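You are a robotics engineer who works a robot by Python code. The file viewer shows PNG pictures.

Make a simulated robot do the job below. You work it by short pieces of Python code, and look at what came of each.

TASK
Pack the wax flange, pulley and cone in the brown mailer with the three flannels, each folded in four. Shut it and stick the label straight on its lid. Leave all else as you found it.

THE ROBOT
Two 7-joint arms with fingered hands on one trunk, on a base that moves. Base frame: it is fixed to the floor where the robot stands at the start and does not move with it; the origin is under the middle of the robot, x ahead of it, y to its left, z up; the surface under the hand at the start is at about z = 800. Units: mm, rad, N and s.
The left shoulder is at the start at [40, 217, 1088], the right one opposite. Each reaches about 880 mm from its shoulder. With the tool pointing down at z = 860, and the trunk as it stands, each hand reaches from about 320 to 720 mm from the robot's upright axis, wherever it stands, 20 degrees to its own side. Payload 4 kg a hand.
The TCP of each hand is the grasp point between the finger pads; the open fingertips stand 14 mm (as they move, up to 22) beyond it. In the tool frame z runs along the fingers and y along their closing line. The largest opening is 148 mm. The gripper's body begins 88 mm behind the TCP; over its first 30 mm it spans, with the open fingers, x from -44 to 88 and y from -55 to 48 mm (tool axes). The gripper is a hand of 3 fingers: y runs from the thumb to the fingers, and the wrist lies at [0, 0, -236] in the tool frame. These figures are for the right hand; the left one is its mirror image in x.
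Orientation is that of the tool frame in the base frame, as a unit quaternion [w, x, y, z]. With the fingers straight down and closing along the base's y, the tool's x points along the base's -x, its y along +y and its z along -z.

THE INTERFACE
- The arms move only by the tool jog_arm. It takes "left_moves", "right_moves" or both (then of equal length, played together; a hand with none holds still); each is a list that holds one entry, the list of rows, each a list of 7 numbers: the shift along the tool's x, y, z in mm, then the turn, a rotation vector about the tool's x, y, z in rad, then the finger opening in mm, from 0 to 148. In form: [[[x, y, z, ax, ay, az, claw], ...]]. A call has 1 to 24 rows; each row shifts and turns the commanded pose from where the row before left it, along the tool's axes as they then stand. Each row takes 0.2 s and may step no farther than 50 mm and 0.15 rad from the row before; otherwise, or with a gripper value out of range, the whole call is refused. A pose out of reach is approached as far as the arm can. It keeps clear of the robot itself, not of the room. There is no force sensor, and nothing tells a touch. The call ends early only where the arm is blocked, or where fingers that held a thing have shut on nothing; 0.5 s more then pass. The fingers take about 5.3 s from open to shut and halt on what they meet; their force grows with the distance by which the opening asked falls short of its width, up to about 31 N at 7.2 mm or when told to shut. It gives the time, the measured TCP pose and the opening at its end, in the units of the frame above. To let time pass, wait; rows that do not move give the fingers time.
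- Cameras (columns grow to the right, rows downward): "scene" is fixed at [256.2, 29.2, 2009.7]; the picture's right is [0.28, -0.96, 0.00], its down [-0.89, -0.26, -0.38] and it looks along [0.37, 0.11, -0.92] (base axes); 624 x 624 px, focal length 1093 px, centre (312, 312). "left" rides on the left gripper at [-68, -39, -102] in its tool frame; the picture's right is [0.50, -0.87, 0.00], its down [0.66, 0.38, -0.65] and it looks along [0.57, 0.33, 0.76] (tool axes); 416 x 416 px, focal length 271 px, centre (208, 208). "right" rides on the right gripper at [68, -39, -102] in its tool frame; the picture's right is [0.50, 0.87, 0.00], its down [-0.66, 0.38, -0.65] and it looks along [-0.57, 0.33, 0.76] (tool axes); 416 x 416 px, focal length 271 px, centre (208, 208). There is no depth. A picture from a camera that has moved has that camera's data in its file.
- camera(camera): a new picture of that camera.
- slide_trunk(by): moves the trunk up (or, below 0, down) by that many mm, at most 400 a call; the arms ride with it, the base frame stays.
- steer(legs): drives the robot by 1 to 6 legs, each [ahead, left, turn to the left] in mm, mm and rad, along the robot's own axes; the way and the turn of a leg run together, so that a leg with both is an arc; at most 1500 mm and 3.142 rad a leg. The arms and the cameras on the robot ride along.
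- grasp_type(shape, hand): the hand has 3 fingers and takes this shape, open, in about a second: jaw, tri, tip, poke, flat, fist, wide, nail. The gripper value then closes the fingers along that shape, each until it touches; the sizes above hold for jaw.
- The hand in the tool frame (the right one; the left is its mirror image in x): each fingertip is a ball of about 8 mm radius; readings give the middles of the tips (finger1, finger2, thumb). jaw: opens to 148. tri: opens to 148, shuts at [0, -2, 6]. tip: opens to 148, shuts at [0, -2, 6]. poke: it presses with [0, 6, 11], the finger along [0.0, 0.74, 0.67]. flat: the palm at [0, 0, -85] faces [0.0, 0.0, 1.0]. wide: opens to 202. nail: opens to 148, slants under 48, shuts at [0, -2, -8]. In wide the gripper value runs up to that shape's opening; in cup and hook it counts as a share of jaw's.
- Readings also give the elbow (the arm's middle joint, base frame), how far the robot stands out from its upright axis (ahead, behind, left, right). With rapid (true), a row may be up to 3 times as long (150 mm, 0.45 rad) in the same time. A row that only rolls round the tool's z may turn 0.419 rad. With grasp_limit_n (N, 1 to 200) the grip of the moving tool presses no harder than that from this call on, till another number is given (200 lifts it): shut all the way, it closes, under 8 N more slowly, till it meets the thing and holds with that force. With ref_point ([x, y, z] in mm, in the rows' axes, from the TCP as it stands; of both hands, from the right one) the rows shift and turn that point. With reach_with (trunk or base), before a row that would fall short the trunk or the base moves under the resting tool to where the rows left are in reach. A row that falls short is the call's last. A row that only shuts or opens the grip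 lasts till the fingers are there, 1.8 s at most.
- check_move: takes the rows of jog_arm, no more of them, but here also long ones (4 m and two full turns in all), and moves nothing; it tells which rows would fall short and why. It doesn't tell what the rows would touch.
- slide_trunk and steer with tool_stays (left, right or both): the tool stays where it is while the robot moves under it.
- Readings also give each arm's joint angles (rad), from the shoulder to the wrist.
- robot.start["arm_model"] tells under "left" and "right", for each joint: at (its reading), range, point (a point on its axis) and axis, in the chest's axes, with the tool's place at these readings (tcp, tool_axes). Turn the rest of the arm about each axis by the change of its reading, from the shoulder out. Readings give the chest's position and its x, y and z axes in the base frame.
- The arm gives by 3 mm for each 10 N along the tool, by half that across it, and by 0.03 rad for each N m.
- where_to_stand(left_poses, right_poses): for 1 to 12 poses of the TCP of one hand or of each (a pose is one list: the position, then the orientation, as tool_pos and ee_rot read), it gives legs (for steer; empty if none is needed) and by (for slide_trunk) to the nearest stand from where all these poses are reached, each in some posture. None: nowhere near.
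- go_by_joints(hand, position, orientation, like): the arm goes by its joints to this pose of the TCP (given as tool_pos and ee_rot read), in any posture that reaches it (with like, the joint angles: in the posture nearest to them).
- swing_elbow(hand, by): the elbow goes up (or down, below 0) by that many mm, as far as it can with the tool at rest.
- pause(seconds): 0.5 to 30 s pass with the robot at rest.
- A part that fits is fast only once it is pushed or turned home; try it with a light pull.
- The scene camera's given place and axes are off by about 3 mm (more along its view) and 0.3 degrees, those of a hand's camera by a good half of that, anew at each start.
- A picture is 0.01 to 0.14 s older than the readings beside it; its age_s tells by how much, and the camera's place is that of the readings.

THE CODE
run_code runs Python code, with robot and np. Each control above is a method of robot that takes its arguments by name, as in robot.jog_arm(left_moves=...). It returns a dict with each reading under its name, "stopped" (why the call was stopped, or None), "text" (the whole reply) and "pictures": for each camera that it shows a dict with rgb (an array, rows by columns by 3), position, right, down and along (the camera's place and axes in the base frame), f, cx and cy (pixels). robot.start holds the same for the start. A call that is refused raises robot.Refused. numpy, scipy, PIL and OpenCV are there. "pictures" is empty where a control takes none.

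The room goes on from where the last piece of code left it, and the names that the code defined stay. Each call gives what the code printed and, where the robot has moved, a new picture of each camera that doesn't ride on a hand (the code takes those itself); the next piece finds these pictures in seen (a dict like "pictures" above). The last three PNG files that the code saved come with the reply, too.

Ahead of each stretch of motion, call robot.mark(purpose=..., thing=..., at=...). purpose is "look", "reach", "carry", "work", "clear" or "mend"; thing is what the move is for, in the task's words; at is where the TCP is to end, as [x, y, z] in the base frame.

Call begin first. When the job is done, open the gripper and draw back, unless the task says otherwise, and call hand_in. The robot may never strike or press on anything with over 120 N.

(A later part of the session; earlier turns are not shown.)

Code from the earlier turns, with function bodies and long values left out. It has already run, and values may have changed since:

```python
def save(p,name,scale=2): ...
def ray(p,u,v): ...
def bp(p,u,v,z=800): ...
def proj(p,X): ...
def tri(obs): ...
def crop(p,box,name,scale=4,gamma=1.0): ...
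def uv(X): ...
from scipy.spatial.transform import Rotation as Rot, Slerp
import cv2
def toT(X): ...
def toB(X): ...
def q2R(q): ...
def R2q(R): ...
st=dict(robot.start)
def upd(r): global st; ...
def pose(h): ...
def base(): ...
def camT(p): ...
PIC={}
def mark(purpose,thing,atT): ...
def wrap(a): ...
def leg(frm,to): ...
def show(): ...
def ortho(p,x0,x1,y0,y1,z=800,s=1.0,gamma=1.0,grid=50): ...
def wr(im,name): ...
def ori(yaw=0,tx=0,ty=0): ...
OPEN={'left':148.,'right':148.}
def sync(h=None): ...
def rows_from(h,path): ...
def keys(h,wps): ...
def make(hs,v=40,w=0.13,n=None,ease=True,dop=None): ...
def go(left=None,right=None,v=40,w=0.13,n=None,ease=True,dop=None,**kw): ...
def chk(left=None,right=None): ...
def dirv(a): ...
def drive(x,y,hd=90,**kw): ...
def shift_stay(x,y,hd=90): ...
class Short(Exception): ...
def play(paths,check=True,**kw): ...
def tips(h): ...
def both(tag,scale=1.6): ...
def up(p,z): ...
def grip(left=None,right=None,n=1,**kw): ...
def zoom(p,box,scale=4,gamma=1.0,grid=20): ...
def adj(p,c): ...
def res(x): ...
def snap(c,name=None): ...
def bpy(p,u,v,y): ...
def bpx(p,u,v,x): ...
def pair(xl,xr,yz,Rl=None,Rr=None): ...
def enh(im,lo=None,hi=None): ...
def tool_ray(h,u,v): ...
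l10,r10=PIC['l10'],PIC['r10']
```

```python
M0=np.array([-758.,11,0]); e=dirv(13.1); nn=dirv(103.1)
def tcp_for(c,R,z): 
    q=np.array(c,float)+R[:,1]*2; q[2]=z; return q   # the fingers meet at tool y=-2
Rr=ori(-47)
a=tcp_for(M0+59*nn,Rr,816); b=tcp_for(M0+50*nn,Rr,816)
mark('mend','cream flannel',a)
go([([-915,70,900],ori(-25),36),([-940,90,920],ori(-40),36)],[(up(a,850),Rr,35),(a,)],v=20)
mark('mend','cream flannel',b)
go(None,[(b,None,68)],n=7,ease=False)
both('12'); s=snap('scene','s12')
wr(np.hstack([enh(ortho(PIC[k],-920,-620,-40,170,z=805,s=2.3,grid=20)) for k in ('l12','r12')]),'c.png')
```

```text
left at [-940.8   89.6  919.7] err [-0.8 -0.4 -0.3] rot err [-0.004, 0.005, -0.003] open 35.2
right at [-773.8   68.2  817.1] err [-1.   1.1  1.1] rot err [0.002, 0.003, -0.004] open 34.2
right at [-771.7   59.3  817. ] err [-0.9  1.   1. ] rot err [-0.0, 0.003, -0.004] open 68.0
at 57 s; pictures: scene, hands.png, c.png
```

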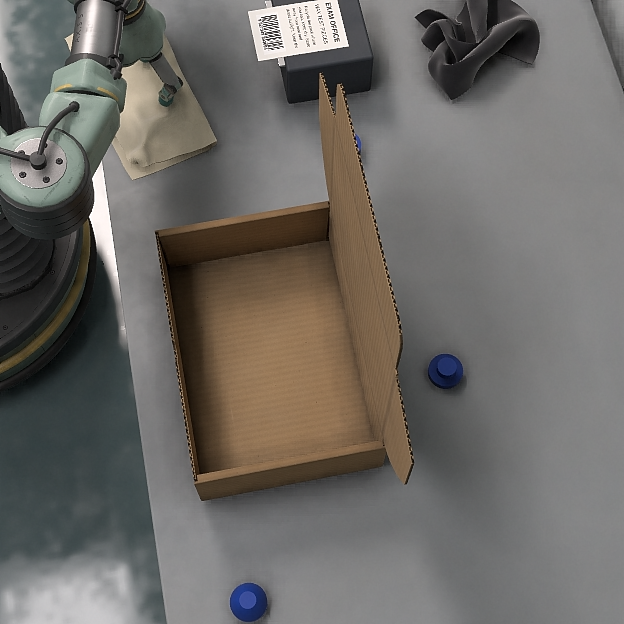

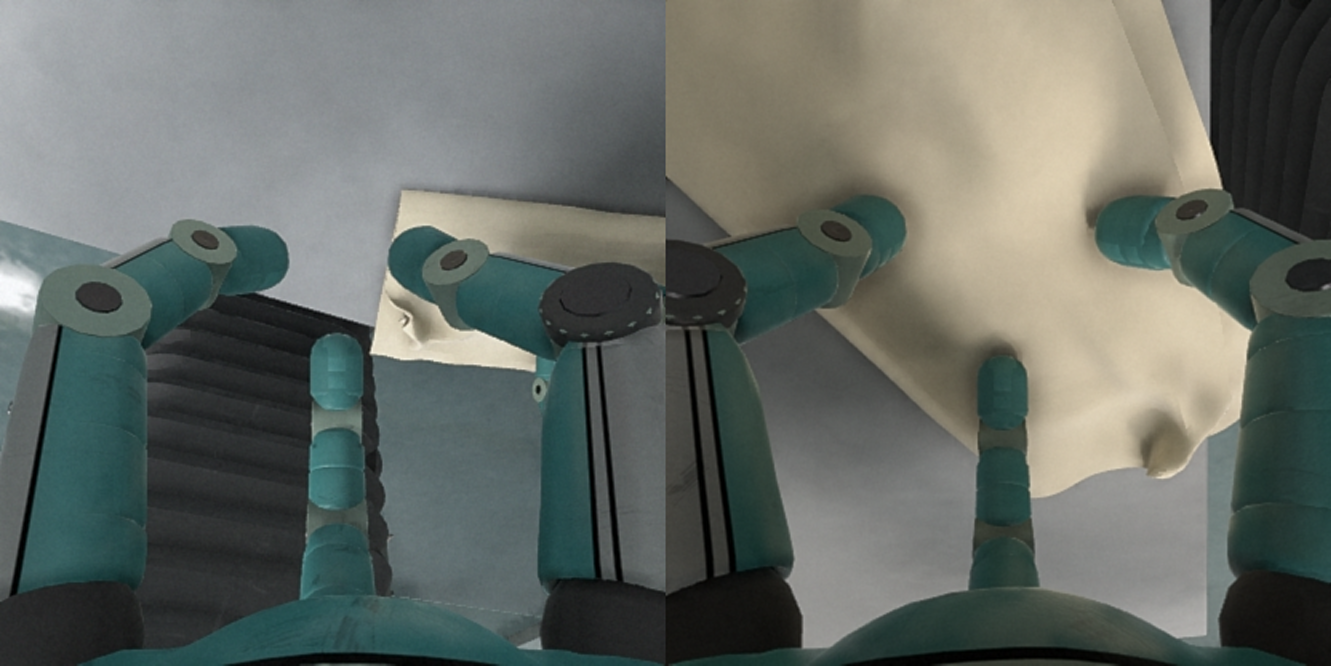

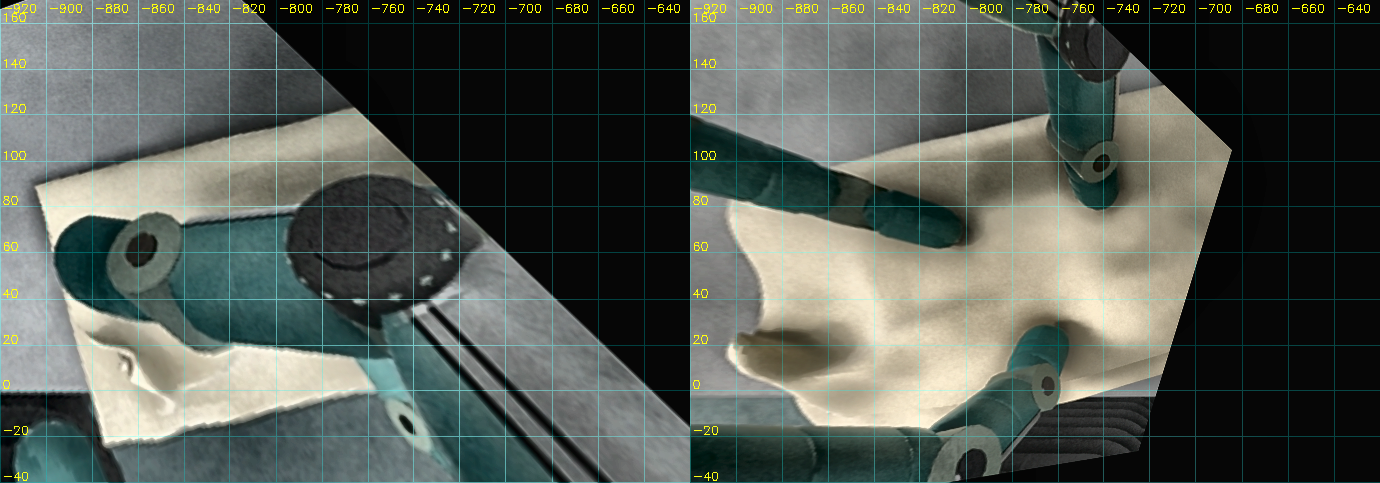

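```python
c=b+30*nn
mark('work','cream flannel',c)
go(None,[(c,)],n=5)
mark('reach','cream flannel',up(c-35*nn,850))
go(None,[(up(c,826),),(up(c-35*nn,850),None,50)],v=15)
both('13'); s=snap('scene','s13')
wr(np.vstack([np.hstack([enh(ortho(PIC[k],-920,-620,-20,190,z=804,s=2.3,grid=20)) for k in ks]) for ks in (('l13','r13'),('s13','s12'))]),'c.png')
```

```text
right at [-778.5   88.6  817.3] err [-0.9  1.   1.3] rot err [-0.002, 0.001, -0.004] open 67.4
right at [-770.    54.9  850.7] err [-0.3  1.5  0.7] rot err [0.002, 0.003, -0.004] open 47.8
at 60 s; pictures: scene, hands.png, c.png
```

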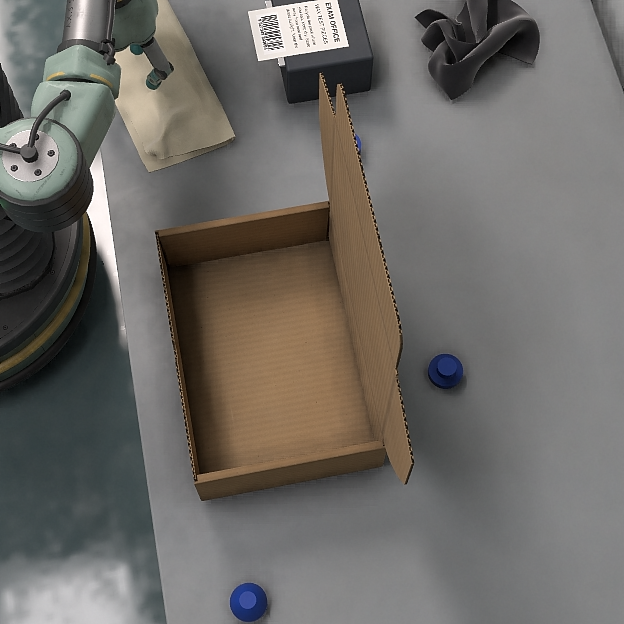

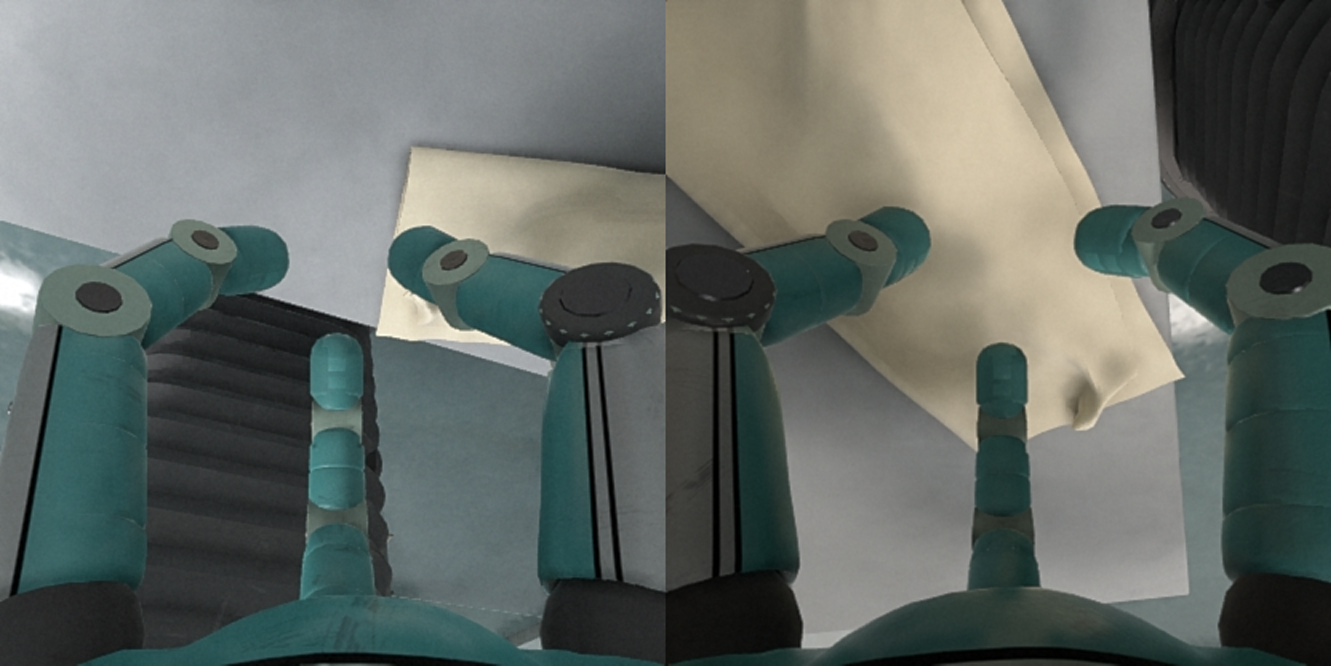

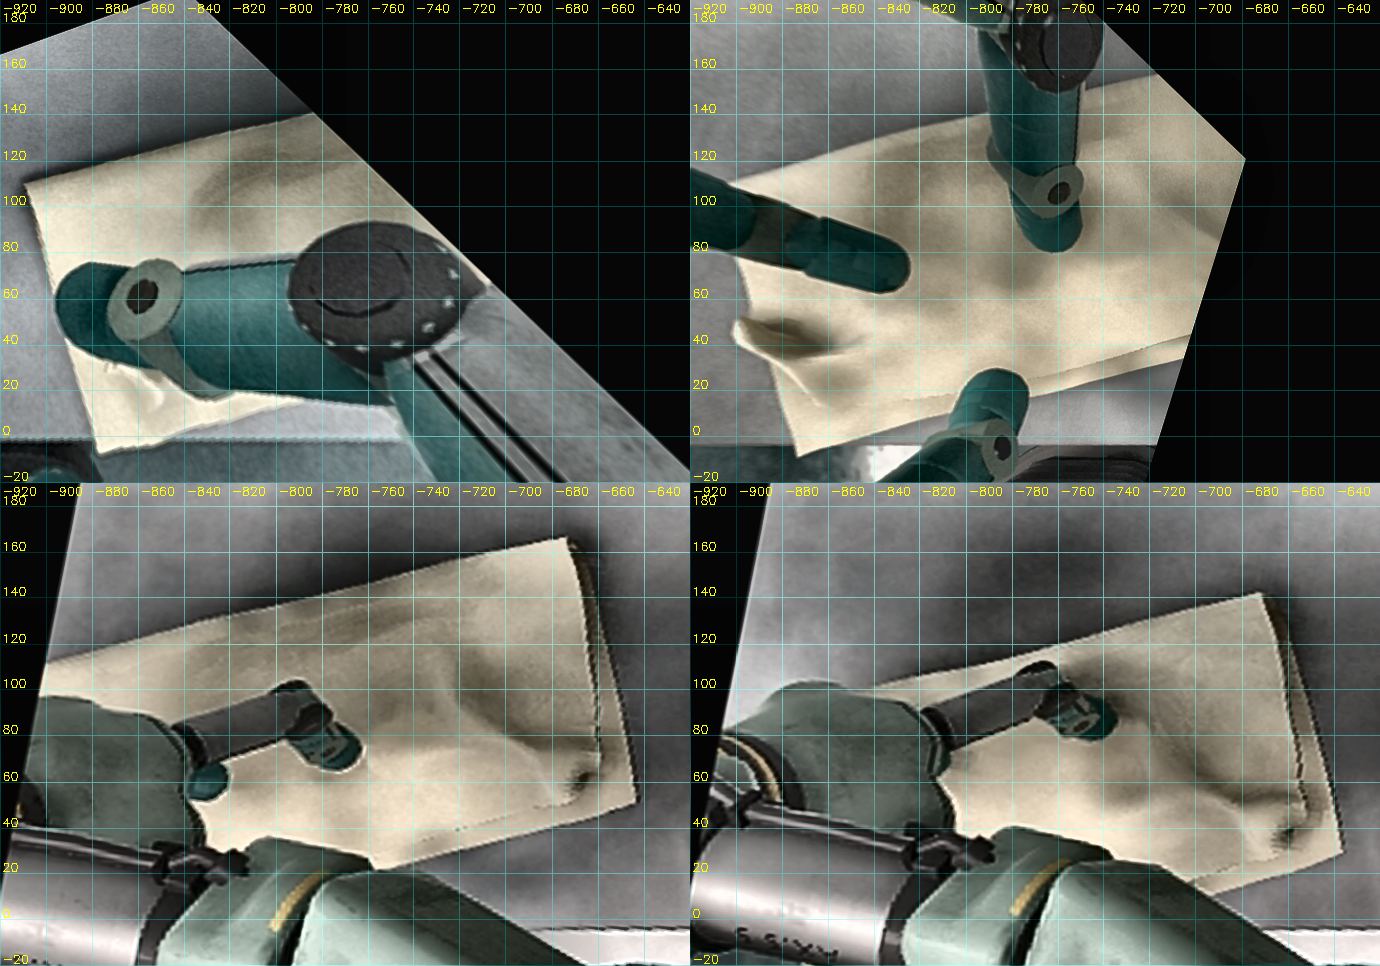

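```python
M0=np.array([-758.,22,0]); nn=dirv(104.5); e=dirv(14.5)
def lean(R,dirdeg,t):
    d=dirv(dirdeg); return Rot.from_rotvec(np.array([d[1],-d[0],0])*np.radians(t)).as_matrix()@R
def tipc(p,R): return np.array(p)+R@np.array([0,-2,6.])
def tcp_tip(c,R): return np.array(c,float)-R@np.array([0,-2,6.])
Rr=ori(104.5-150); Rl=ori(104.5-180-30)
a=tcp_for(M0+17*nn,Rr,815.5)
mark('reach','cream flannel',a)
go(None,[(up(a,828),Rr,36),(a,)],v=10)
mark('work','cream flannel',a)
grip(None,0,n=2)
Rr2=lean(Rr,104.5,24); ca=tipc(a,Rr)+[0,0,5]
f=tcp_for(M0+104*nn,Rl,850)
mark('reach','cream flannel',f)
go([([-900,110,900],ori(-65),36),(f,Rl,36)],[(tcp_tip(ca,Rr2),Rr2),(None,)],v=25)
both('14'); s=snap('scene','s14'); show()
wr(np.vstack([np.hstack([enh(ortho(PIC[k],-920,-620,-20,190,z=804,s=2.3,grid=20)) for k in ks]) for ks in (('l14','r14'),('s14','s13'))]),'c.png')
```

```text
right at [-764.3   38.2  816.6] err [-0.6  1.1  1.1] rot err [-0.0, 0.003, -0.004] open 36.0
right at [-764.4   38.2  817.9] err [-0.7  1.2  2.4] rot err [0.001, 0.004, -0.002] open 0.0
left at [-786.2  123.   849.3] err [-0.2 -0.3 -0.7] rot err [-0.003, 0.003, -0.004] open 35.2
right at [-763.5   35.7  820.1] err [-0.5  0.9  0.5] rot err [0.003, 0.005, -0.0] open 0.0
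t 66.3 base [-928. -386.] 89.6 chest z 1087.5
left [-786.2  123.   849.3] y [-0.96  0.27  0.  ] z [-0. -0. -1.] open 35.2 jaw q [1.627, -0.19, -1.67, 1.073, -2.04, 1.815, -1.15] elb [-1043.     7.  1105.]
right [-763.5   35.7  820.1] y [-0.73 -0.66 -0.2 ] z [-0.11  0.4  -0.91] open 0.0 jaw q [1.319, 0.817, -1.477, 2.431, -2.761, 1.871, 1.785] elb [-463.  -85. 1024.]
at 66 s; pictures: scene, hands.png, c.png
```

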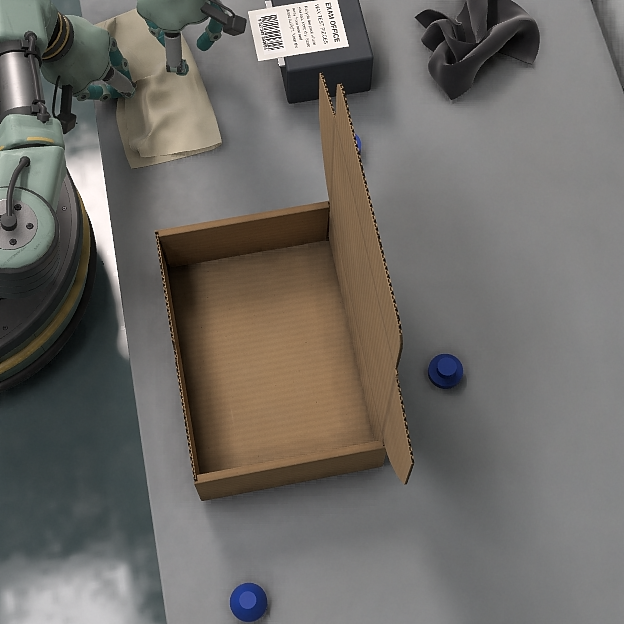

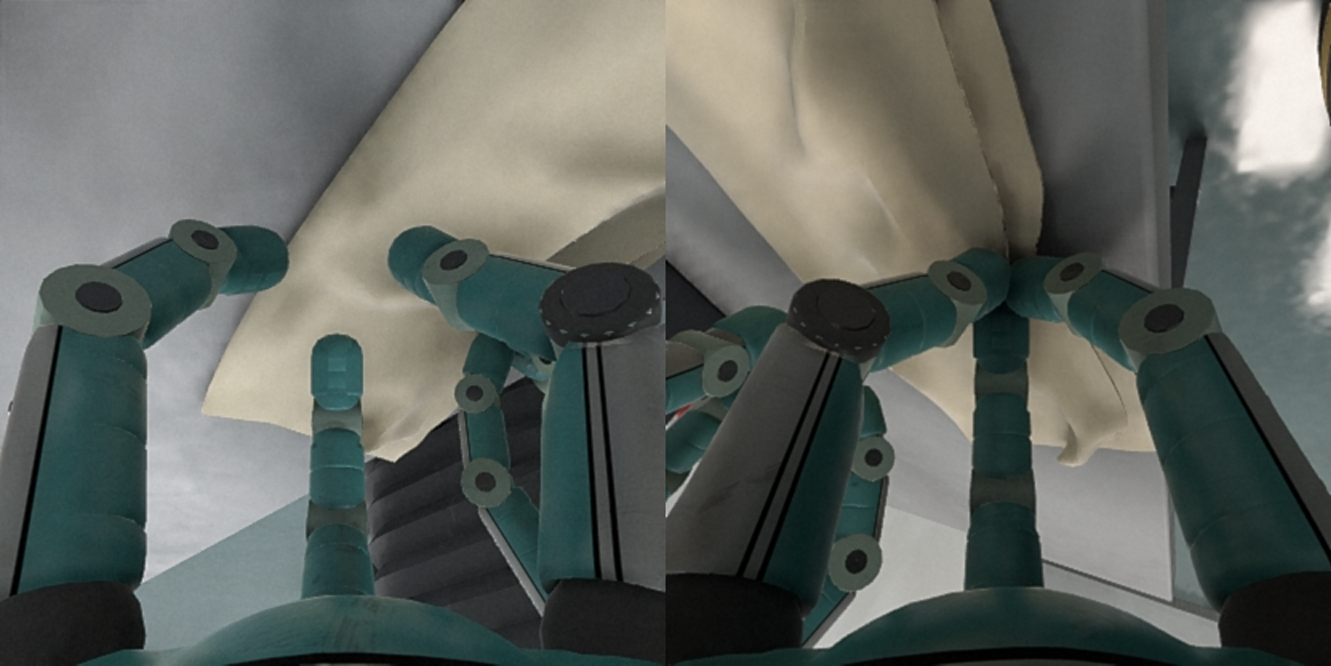

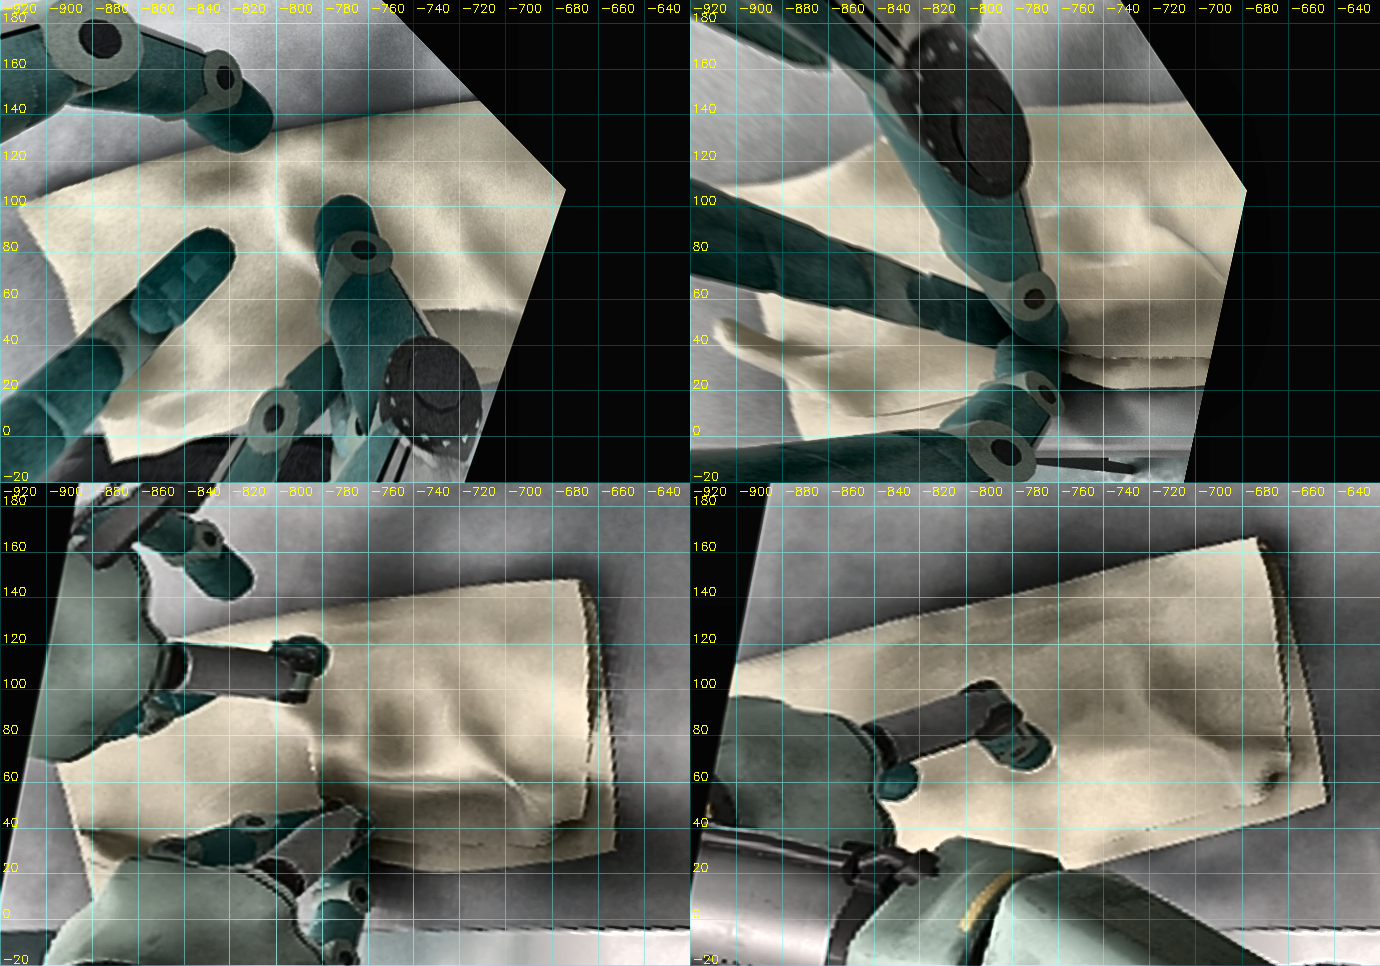

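```python
f=tcp_for(np.array([-785.5,119,0]),Rl,815.5)
mark('reach','cream flannel',f)
go([(up(f,828),),(f,)],None,v=10)
mark('work','cream flannel',f)
grip(0,None,n=2)
cf=tipc(f,Rl); print(cf,ca,np.linalg.norm(cf-ca))
Rl3=lean(Rl,104.5+180,10); Rr3=lean(Rr,104.5,14)
mark('carry','cream flannel',up(ca,860))
go([(tcp_tip(up(cf,855),Rl3),Rl3)],[(tcp_tip(up(ca,855),Rr3),Rr3)],v=10)
both('15'); s=snap('scene','s15'); wr(zoom(s,(60,0,300,200),4),'a.png')
```

```text
left at [-787.6  119.2  816.1] err [-0.2 -0.3  0.6] rot err [-0.003, 0.003, -0.004] open 35.6
left at [-787.3  119.5  817.4] err [ 0.1 -0.   1.9] rot err [-0.001, 0.002, -0.004] open 0.0
[-785.5  119.   809.5] [-762.26   38.46  814.5 ] 83.97734086193785
left at [-788.1  120.   859.8] err [-0.4 -0.5 -0.9] rot err [-0.002, -0.001, -0.002] open 0.0
right at [-764.    36.3  861.4] err [-0.7  0.6  0.8] rot err [0.0, 0.004, 0.0] open 0.0
at 72 s; pictures: scene, hands.png, a.png
```

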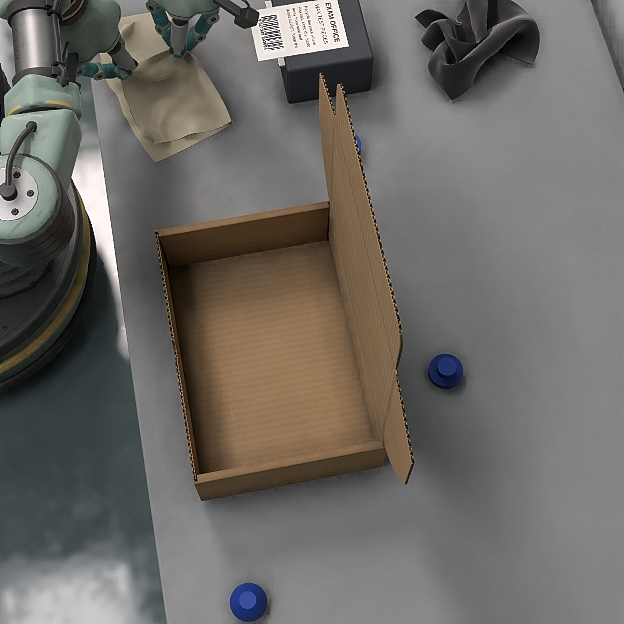

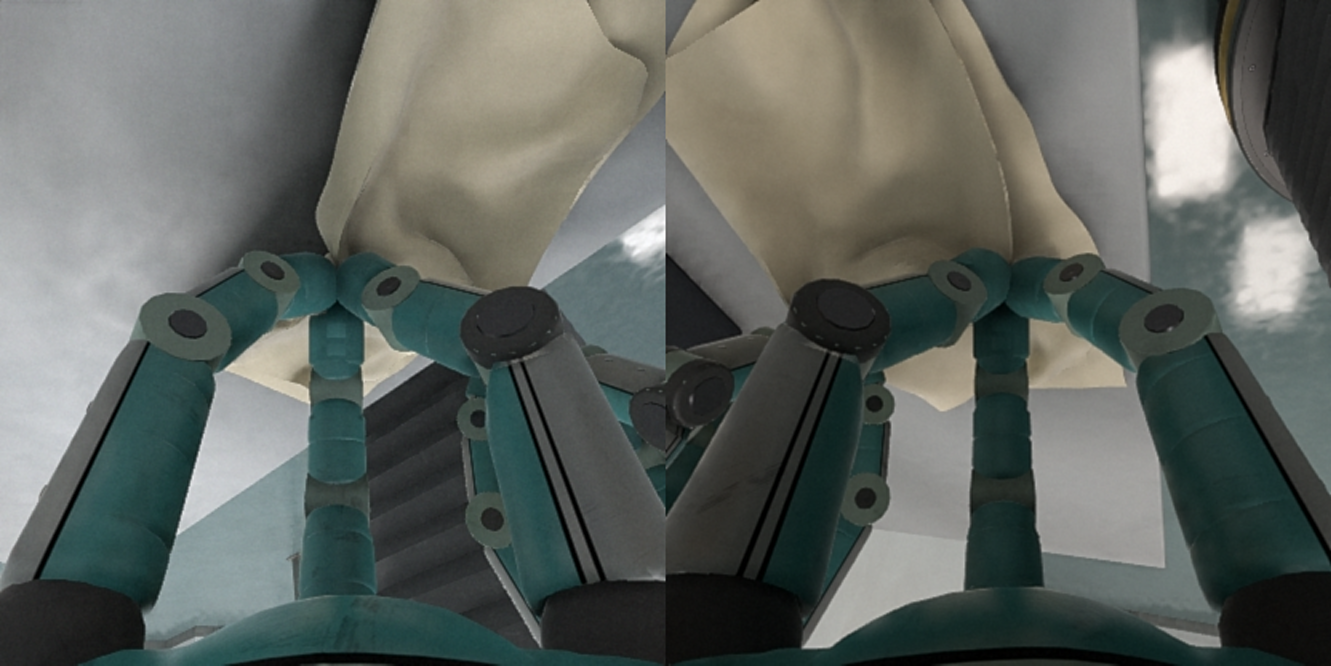

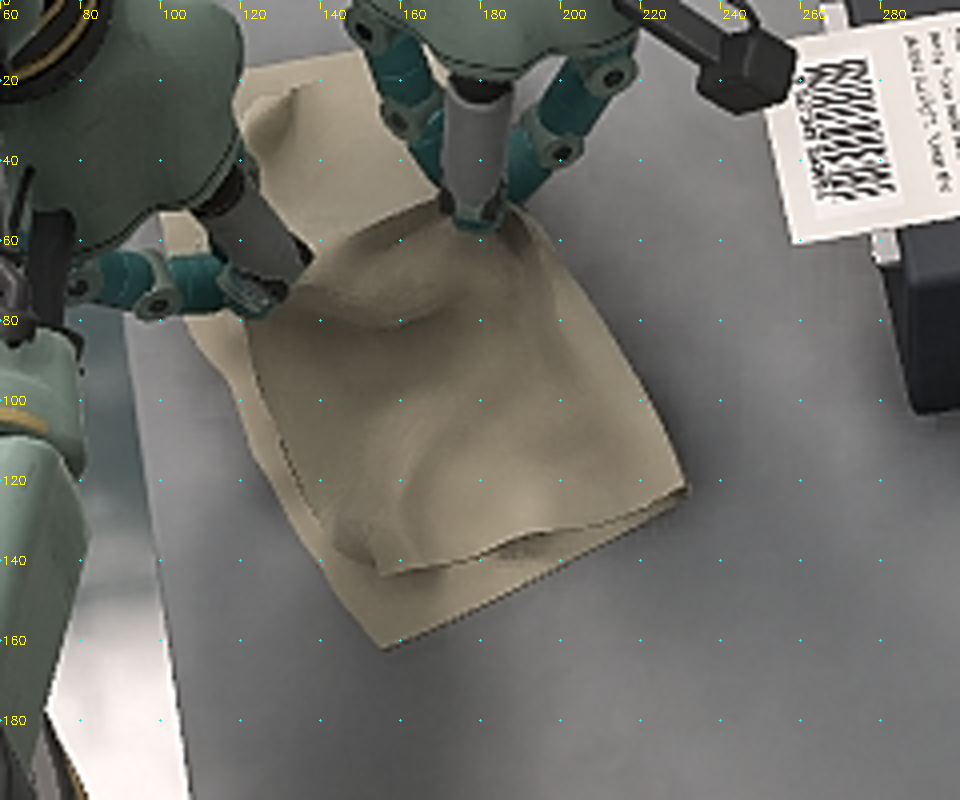

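```python
Rl4=lean(Rl,104.5+180,20)
a=tcp_for(M0+15*nn,Rr,815.5)
mark('mend','cream flannel',a)
go([(tcp_tip(up(cf,832),Rl4),Rl4),(None,)],[(up(a,828),Rr),(a,)],v=10)
grip(None,58)
both('16'); s=snap('scene','s16'); wr(zoom(s,(60,0,300,200),4),'a.png'); print(tips('right'))
```

```text
left at [-786.9  120.2  835.4] err [ 1.  -1.3 -1.9] rot err [-0.002, -0.004, -0.006] open 0.0
right at [-763.6   38.3  818.2] err [-0.4  3.2  2.7] rot err [0.011, 0.004, -0.004] open 0.0
right at [-763.4   36.2  815.2] err [-0.2  1.1 -0.3] rot err [0.002, 0.003, -0.004] open 37.4
[[-759.69   31.66  821.58]
 [-767.94   38.97  822.02]
 [-754.87   44.9   818.39]]
at 76 s; pictures: scene, hands.png, a.png
```

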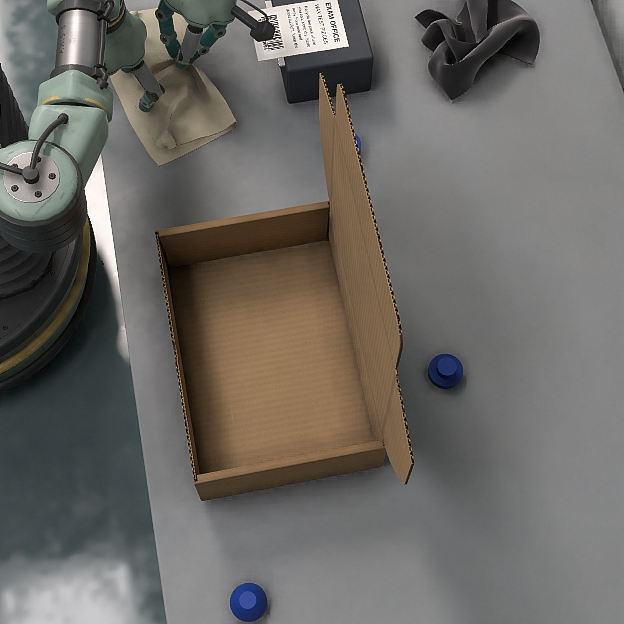

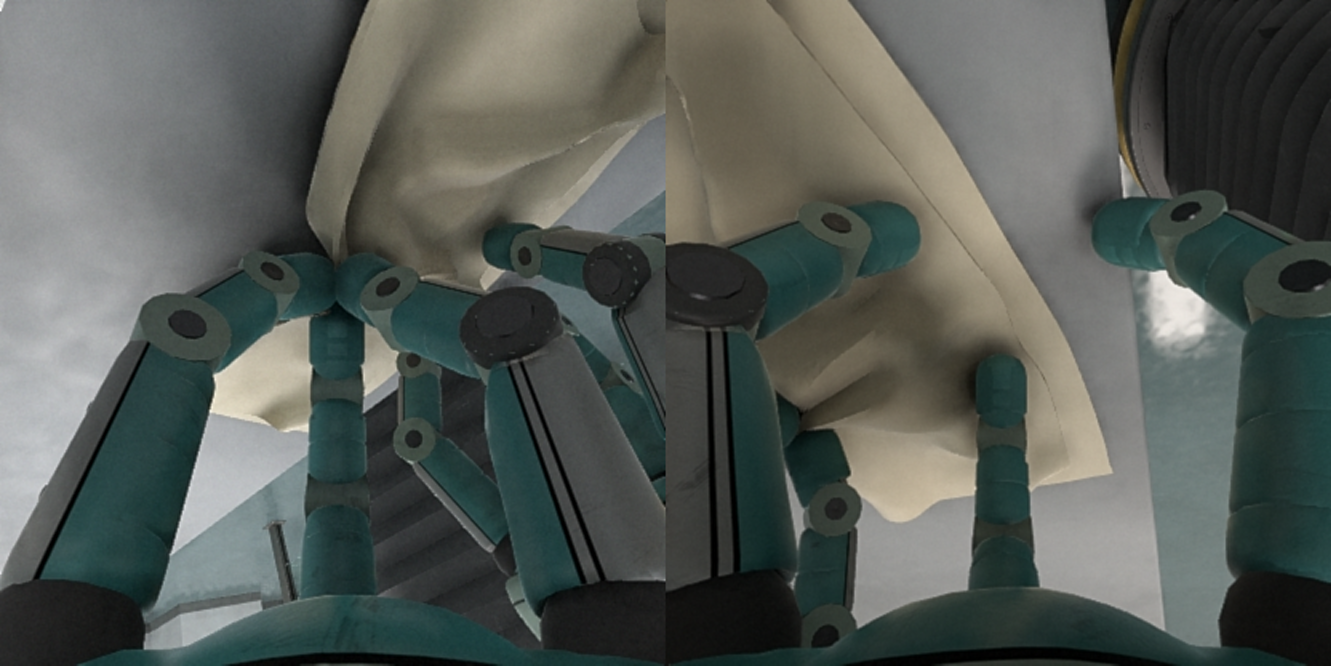

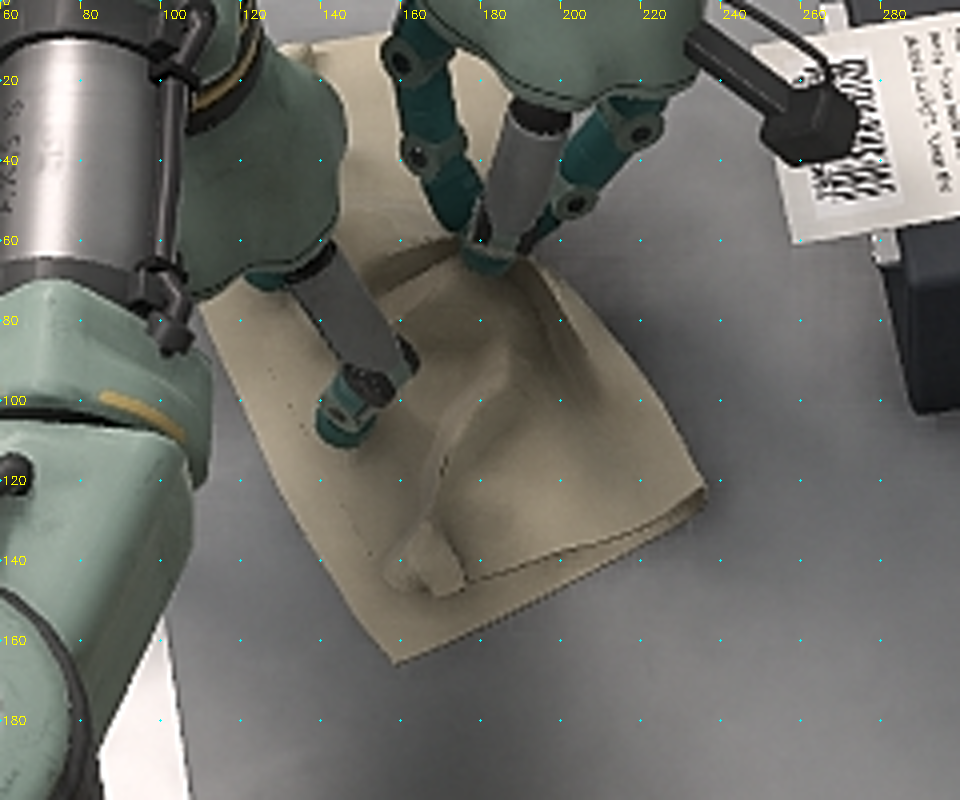

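```python
BR=bp(PIC['s16'],159,166,802); BL=bp(PIC['r16'],279,295,802); print(BL,BR,np.linalg.norm(BR-BL),(BL+BR)/2, ((BL+BR)/2-tipc(a,Rr))@e,((BL+BR)/2-tipc(a,Rr))@nn)
wr(np.hstack([enh(ortho(PIC[k],-920,-620,-20,190,z=804,s=2.3,grid=20)) for k in ('r16','s16')]),'c.png')
print(st['text'][:900])
```

```text
[-888.11   13.63  802.  ] [-651.1    64.99  802.  ] 242.50714608639387 [-769.61   39.31  802.  ] -6.902907137024568 4.666891529067644
t: 75.2
left_tool_pos: [1013.7, 423.3, 836.2]
left_ee_rot: [-0.172, 0.623, 0.763, 0.027]
left_opening: 0.0
left_shape: jaw
left_fingertips: [[-6.2, 5.4, 7.3], [9.1, 5.4, 5.7], [0.0, -8.3, 5.3]]
left_joint angles: [1.559, -0.307, -1.702, 0.559, -1.826, 2.012, -1.646]
left_elbow: [1146.0, 636.0, 1080.0]
right_tool_pos: [952.9, 488.5, 815.2]
right_ee_rot: [0.002, 0.161, 0.987, 0.0]
right_opening: 37.4
right_shape: jaw
right_fingertips: [[5.8, 0.5, -6.4], [-5.2, 1.3, -6.8], [-0.3, -12.2, -3.2]]
right_joint angles: [1.403, 0.693, -1.47, 2.084, -2.349, 1.991, 1.515]
right_elbow: [676.0, 446.0, 1041.0]
right joints allow a turn about the tool's z of: [1.92, -4.712]
trunk travel left (down, up): [-257.0, 248.0]
robot x, y, heading: [906.6, 939.2, -1.104]
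stands out: [640.0, 280.0, 280.0, 490.0]
chest position: [906.2, 933.7, 1087.5]
chest axes: [[0.4513, -0.8924, -0.005], [0.8924, 0.4513, 0.0017
at 76 s; pictures: c.png
```

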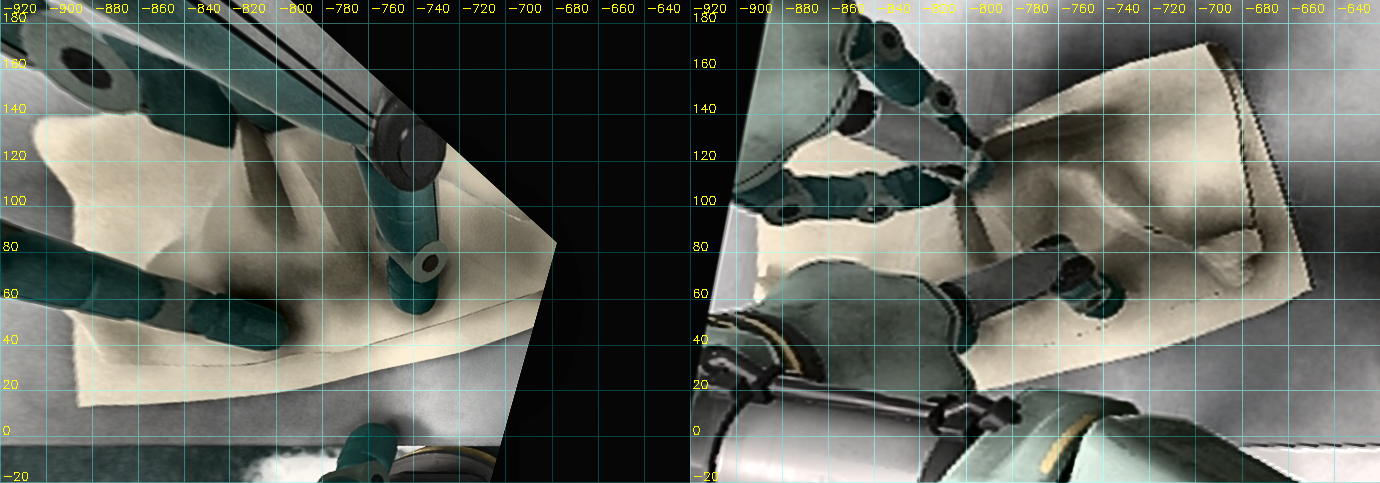

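```python
a2=a-7*e+3*nn
mark('mend','cream flannel',a2)
go(None,[(up(a,822),),(up(a2,822),),(up(a2,815.5),)],n=4,ease=False)
a3=a2+9*nn
go(None,[(a3,None,0)],n=10,ease=False); grip(None,0,n=1)
print(st['right_fingertips'])
ca=tipc(a3,Rr); cf2=ca+(cf-ca)/np.linalg.norm((cf-ca)[:2])*80; print(np.linalg.norm((cf-ca)[:2]))
mark('carry','cream flannel',up(ca,870))
Rl3=lean(Rl,104.5+180,12); Rr3=lean(Rr,104.5,14)
go([(tcp_tip(up(cf,865),Rl3),Rl3)],[(tcp_tip(up(ca,865),Rr3),Rr3)],v=10)
both('17'); s=snap('scene','s17'); wr(zoom(s,(60,0,300,200),4),'a.png')
```

```text
right at [-770.9   37.5  816.7] err [-0.2  1.2  1.2] rot err [0.004, 0.002, -0.002] open 57.2
STOPPED: stopped in row 2 (right hand): the held thing left the tool; the commanded pose is now the measured one
NOTE stopped in row 2 (right hand) : the held thing left the tool; the commanded pose is now the measured one
t 78.2 base [-928. -386.] 89.6 chest z 1087.5
left [-787.6  121.7  836.4] y [-0.96  0.24 -0.17] z [ 0.09 -0.33 -0.94] open 0.0 jaw q [1.559, -0.307, -1.702, 0.559, -1.826, 2.011, -1.646] elb [-1003.    -7.  1080.]
right [-771.9   38.4  816.4] y [-0.71 -0.7  -0.  ] z [-0.  0. -1.] open 83.8 jaw q [1.407, 0.667, -1.47, 2.07, -2.351, 1.997, 1.524] elb [-506.  -47. 1042.]
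Traceback (most recent call last):
  File "code30", line 6, in <module>
    go(None,[(a3,None,0)],n=10,ease=False); grip(None,0,n=1)
    ~~^^^^^^^^^^^^^^^^^^^^^^^^^^^^^^^^^^^^
  File "code7", line 60, in go
    return play(make(hs,v,w,n,ease,dop),**kw)
  File "code11", line 17, in play
    sync(); show(); raise Short('ended early')
                    ^^^^^^^^^^^^^^^^^^^^^^^^^^
Short: ended early
at 78 s; pictures: scene
```

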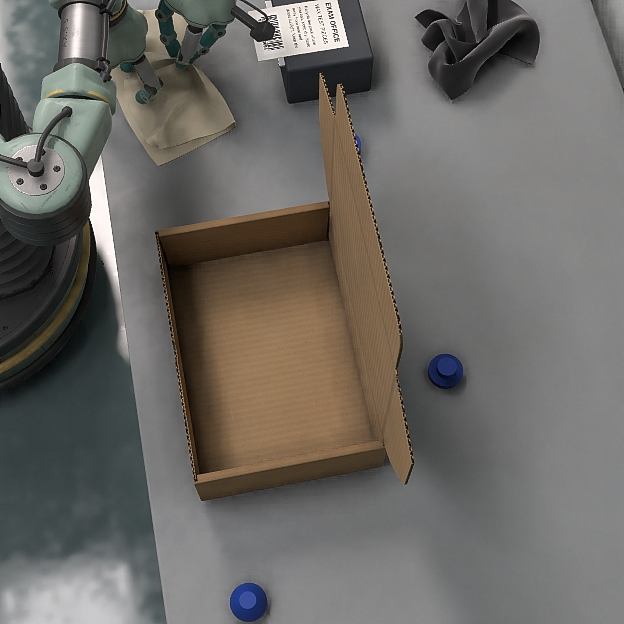

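```python
print(st['right_fingertips'],tips('right'),OPEN)
both('17'); s=snap('scene','s17'); wr(zoom(s,(60,0,300,200),4),'a.png')
```

```text
[[24.6, 13.8, 5.2], [-24.2, 14.2, 4.8], [-1.1, -28.9, 4.6]] [[-764.58   11.2   811.08]
 [-799.01   45.79  811.68]
 [-752.05   59.44  811.84]] {'left': 0.0, 'right': 0.0}
at 79 s; pictures: hands.png, a.png
```

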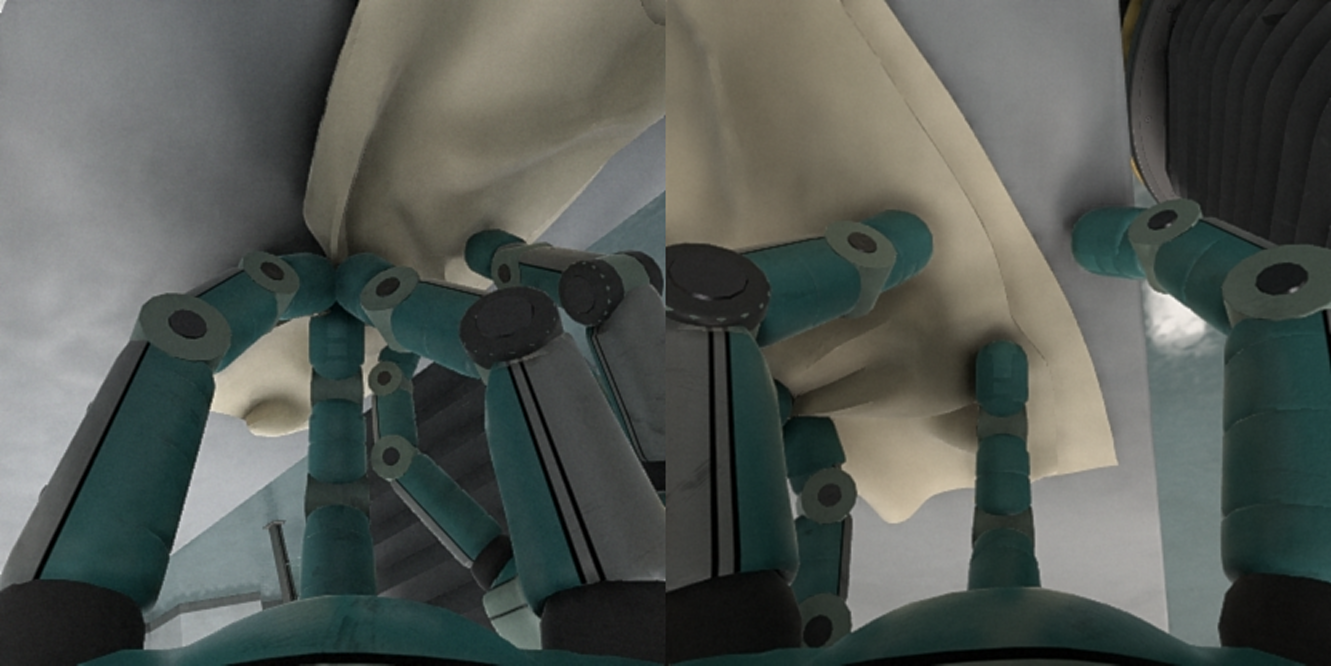

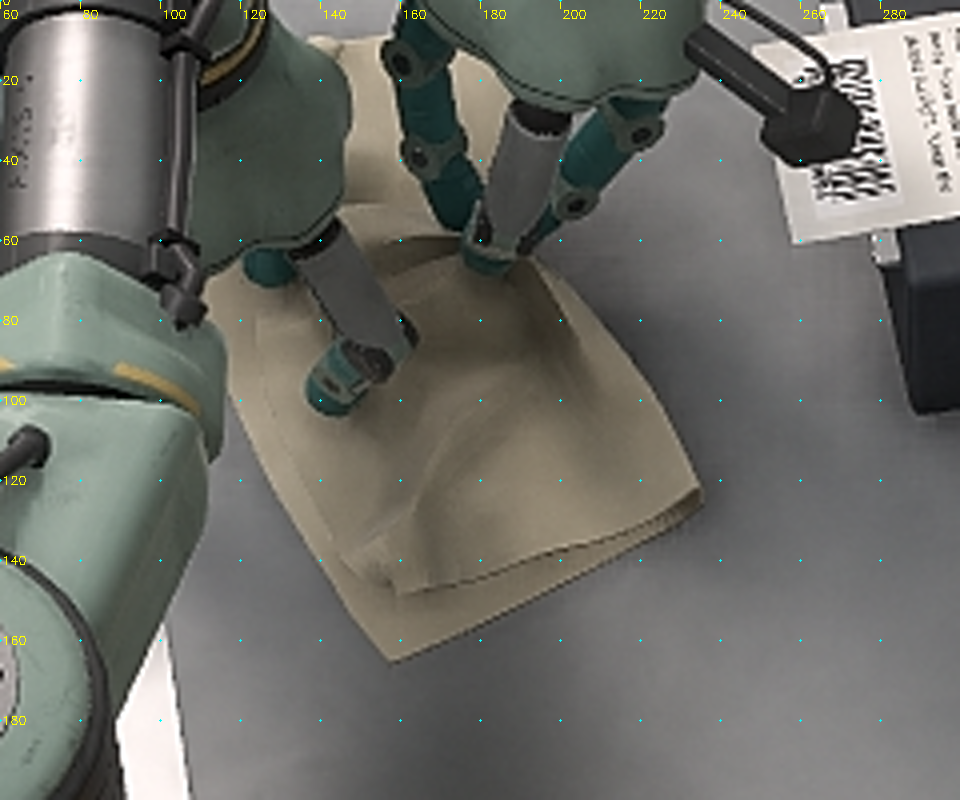

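```python
OPEN['right']=46.
p,R=pose('right'); a3=up(p+3*nn,813.5)
mark('mend','cream flannel',a3)
go(None,[(a3,Rr,46)],n=1)
grip(None,0,n=2); print(st['right_fingertips'])
both('18'); s=snap('scene','s18'); wr(zoom(s,(60,0,300,200),4),'a.png')
```

```text
right at [-772.7   40.7  816.1] err [ 0.  -0.6  2.6] rot err [0.005, 0.004, -0.002] open 48.0
right at [-772.6   42.2  816.7] err [0.1 0.9 3.2] rot err [0.006, 0.001, -0.004] open 0.0
[[7.2, 5.2, 8.2], [-10.4, 7.5, 6.7], [0.3, -6.6, 5.9]]
at 84 s; pictures: scene, hands.png, a.png
```

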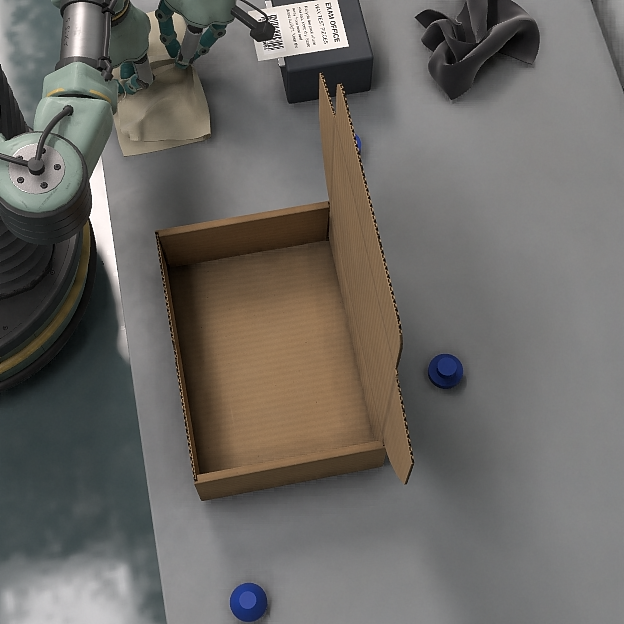

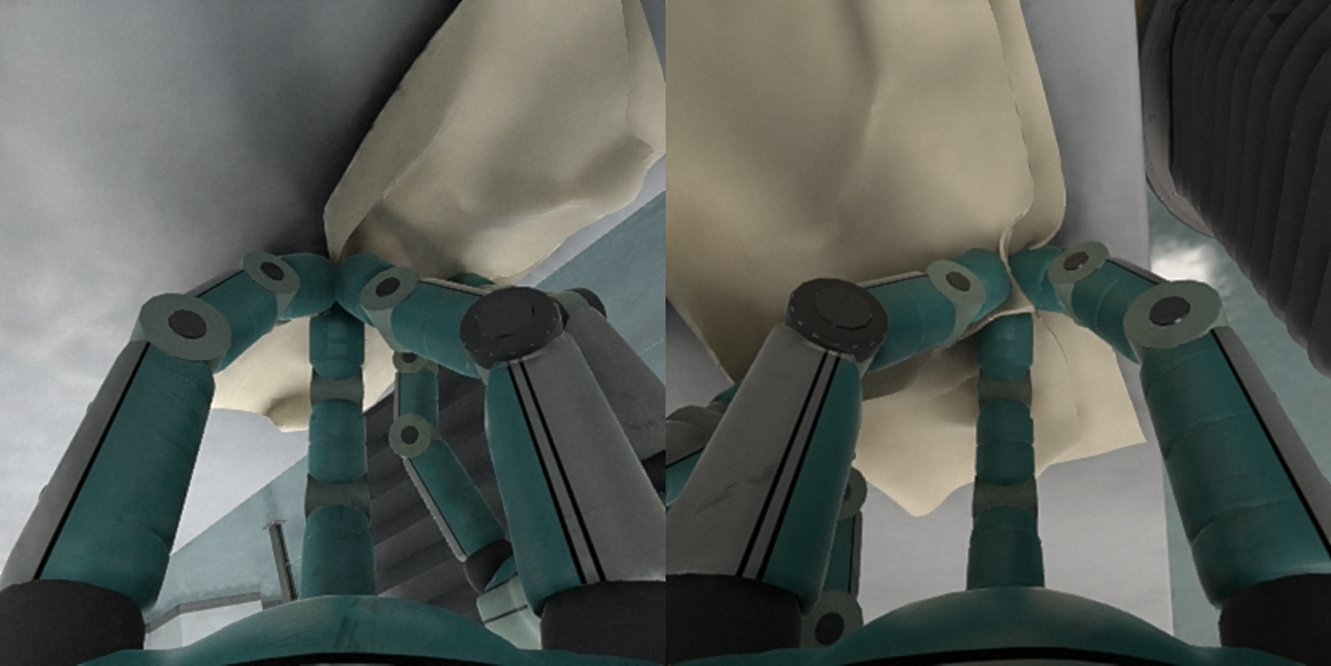

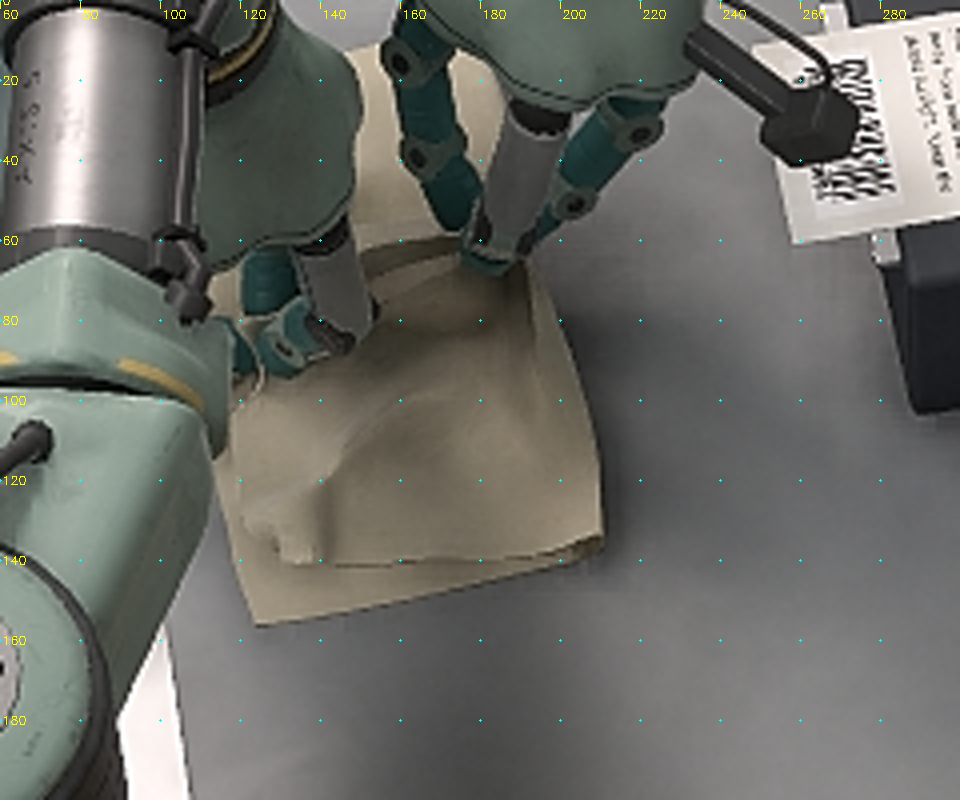

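```python
ca=tipc(a3,Rr); print(np.linalg.norm((cf-ca)[:2]))
def duo(c,phi,d=80,sl=13,sr=13,fw=0):
    """both hands on a line: c mid point of tips, phi direction right->left hand (deg), outward leans, forward lean"""
    u=dirv(phi); out={}
    for h,sg,yw,s_ in (('left',1,phi-210,sl),('right',-1,phi-150,sr)):
        R=lean(lean(ori(yw),phi+(180 if sg>0 else 0),s_),phi-90,fw)
        out[h]=(tcp_tip(np.array(c,float)+sg*u*d/2,R),R)
    return out
def duos(L): return dict(left=[x['left'] for x in L],right=[x['right'] for x in L])
cm=(ca+cf)/2; ph=np.degrees(np.arctan2(*(cf-ca)[1::-1])); print(cm,ph)
mark('carry','cream flannel',[-730,80,965])
go(**duos([duo(up(cm,870),ph,79,14,12),duo(up(cm,945),ph+8,80),duo([-770,80,960],180,80)]),v=18)
both('19'); s=snap('scene','s19'); wr(zoom(s,(60,0,300,200),4),'a.png'); show()
```

```text
77.6012661781591
[-778.37   80.86  808.5 ] 100.58346941299897
left at [-813.1   77.1  965.1] err [-0.8 -1.2 -0.5] rot err [0.006, -0.005, -0.002] open 0.0
right at [-727.6   78.1  965.1] err [ 0.1 -0.2 -0.5] rot err [-0.002, -0.0, -0.001] open 0.0
t 88.3 base [-928. -386.] 89.6 chest z 1087.8
left [-813.1   77.1  965.1] y [-0.49 -0.86 -0.12] z [ 0.23  0.01 -0.97] open 0.0 jaw q [1.682, 0.068, -1.368, 1.527, -2.059, 1.885, 0.358] elb [-1136.    18.  1135.]
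right [-727.6   78.1  965.1] y [ 0.49 -0.87 -0.11] z [-0.22 -0.   -0.97] open 0.0 jaw q [1.733, 0.84, -1.44, 1.871, -1.906, 1.925, -0.084] elb [-456.  -87. 1136.]
at 90 s; pictures: scene, hands.png, a.png
```

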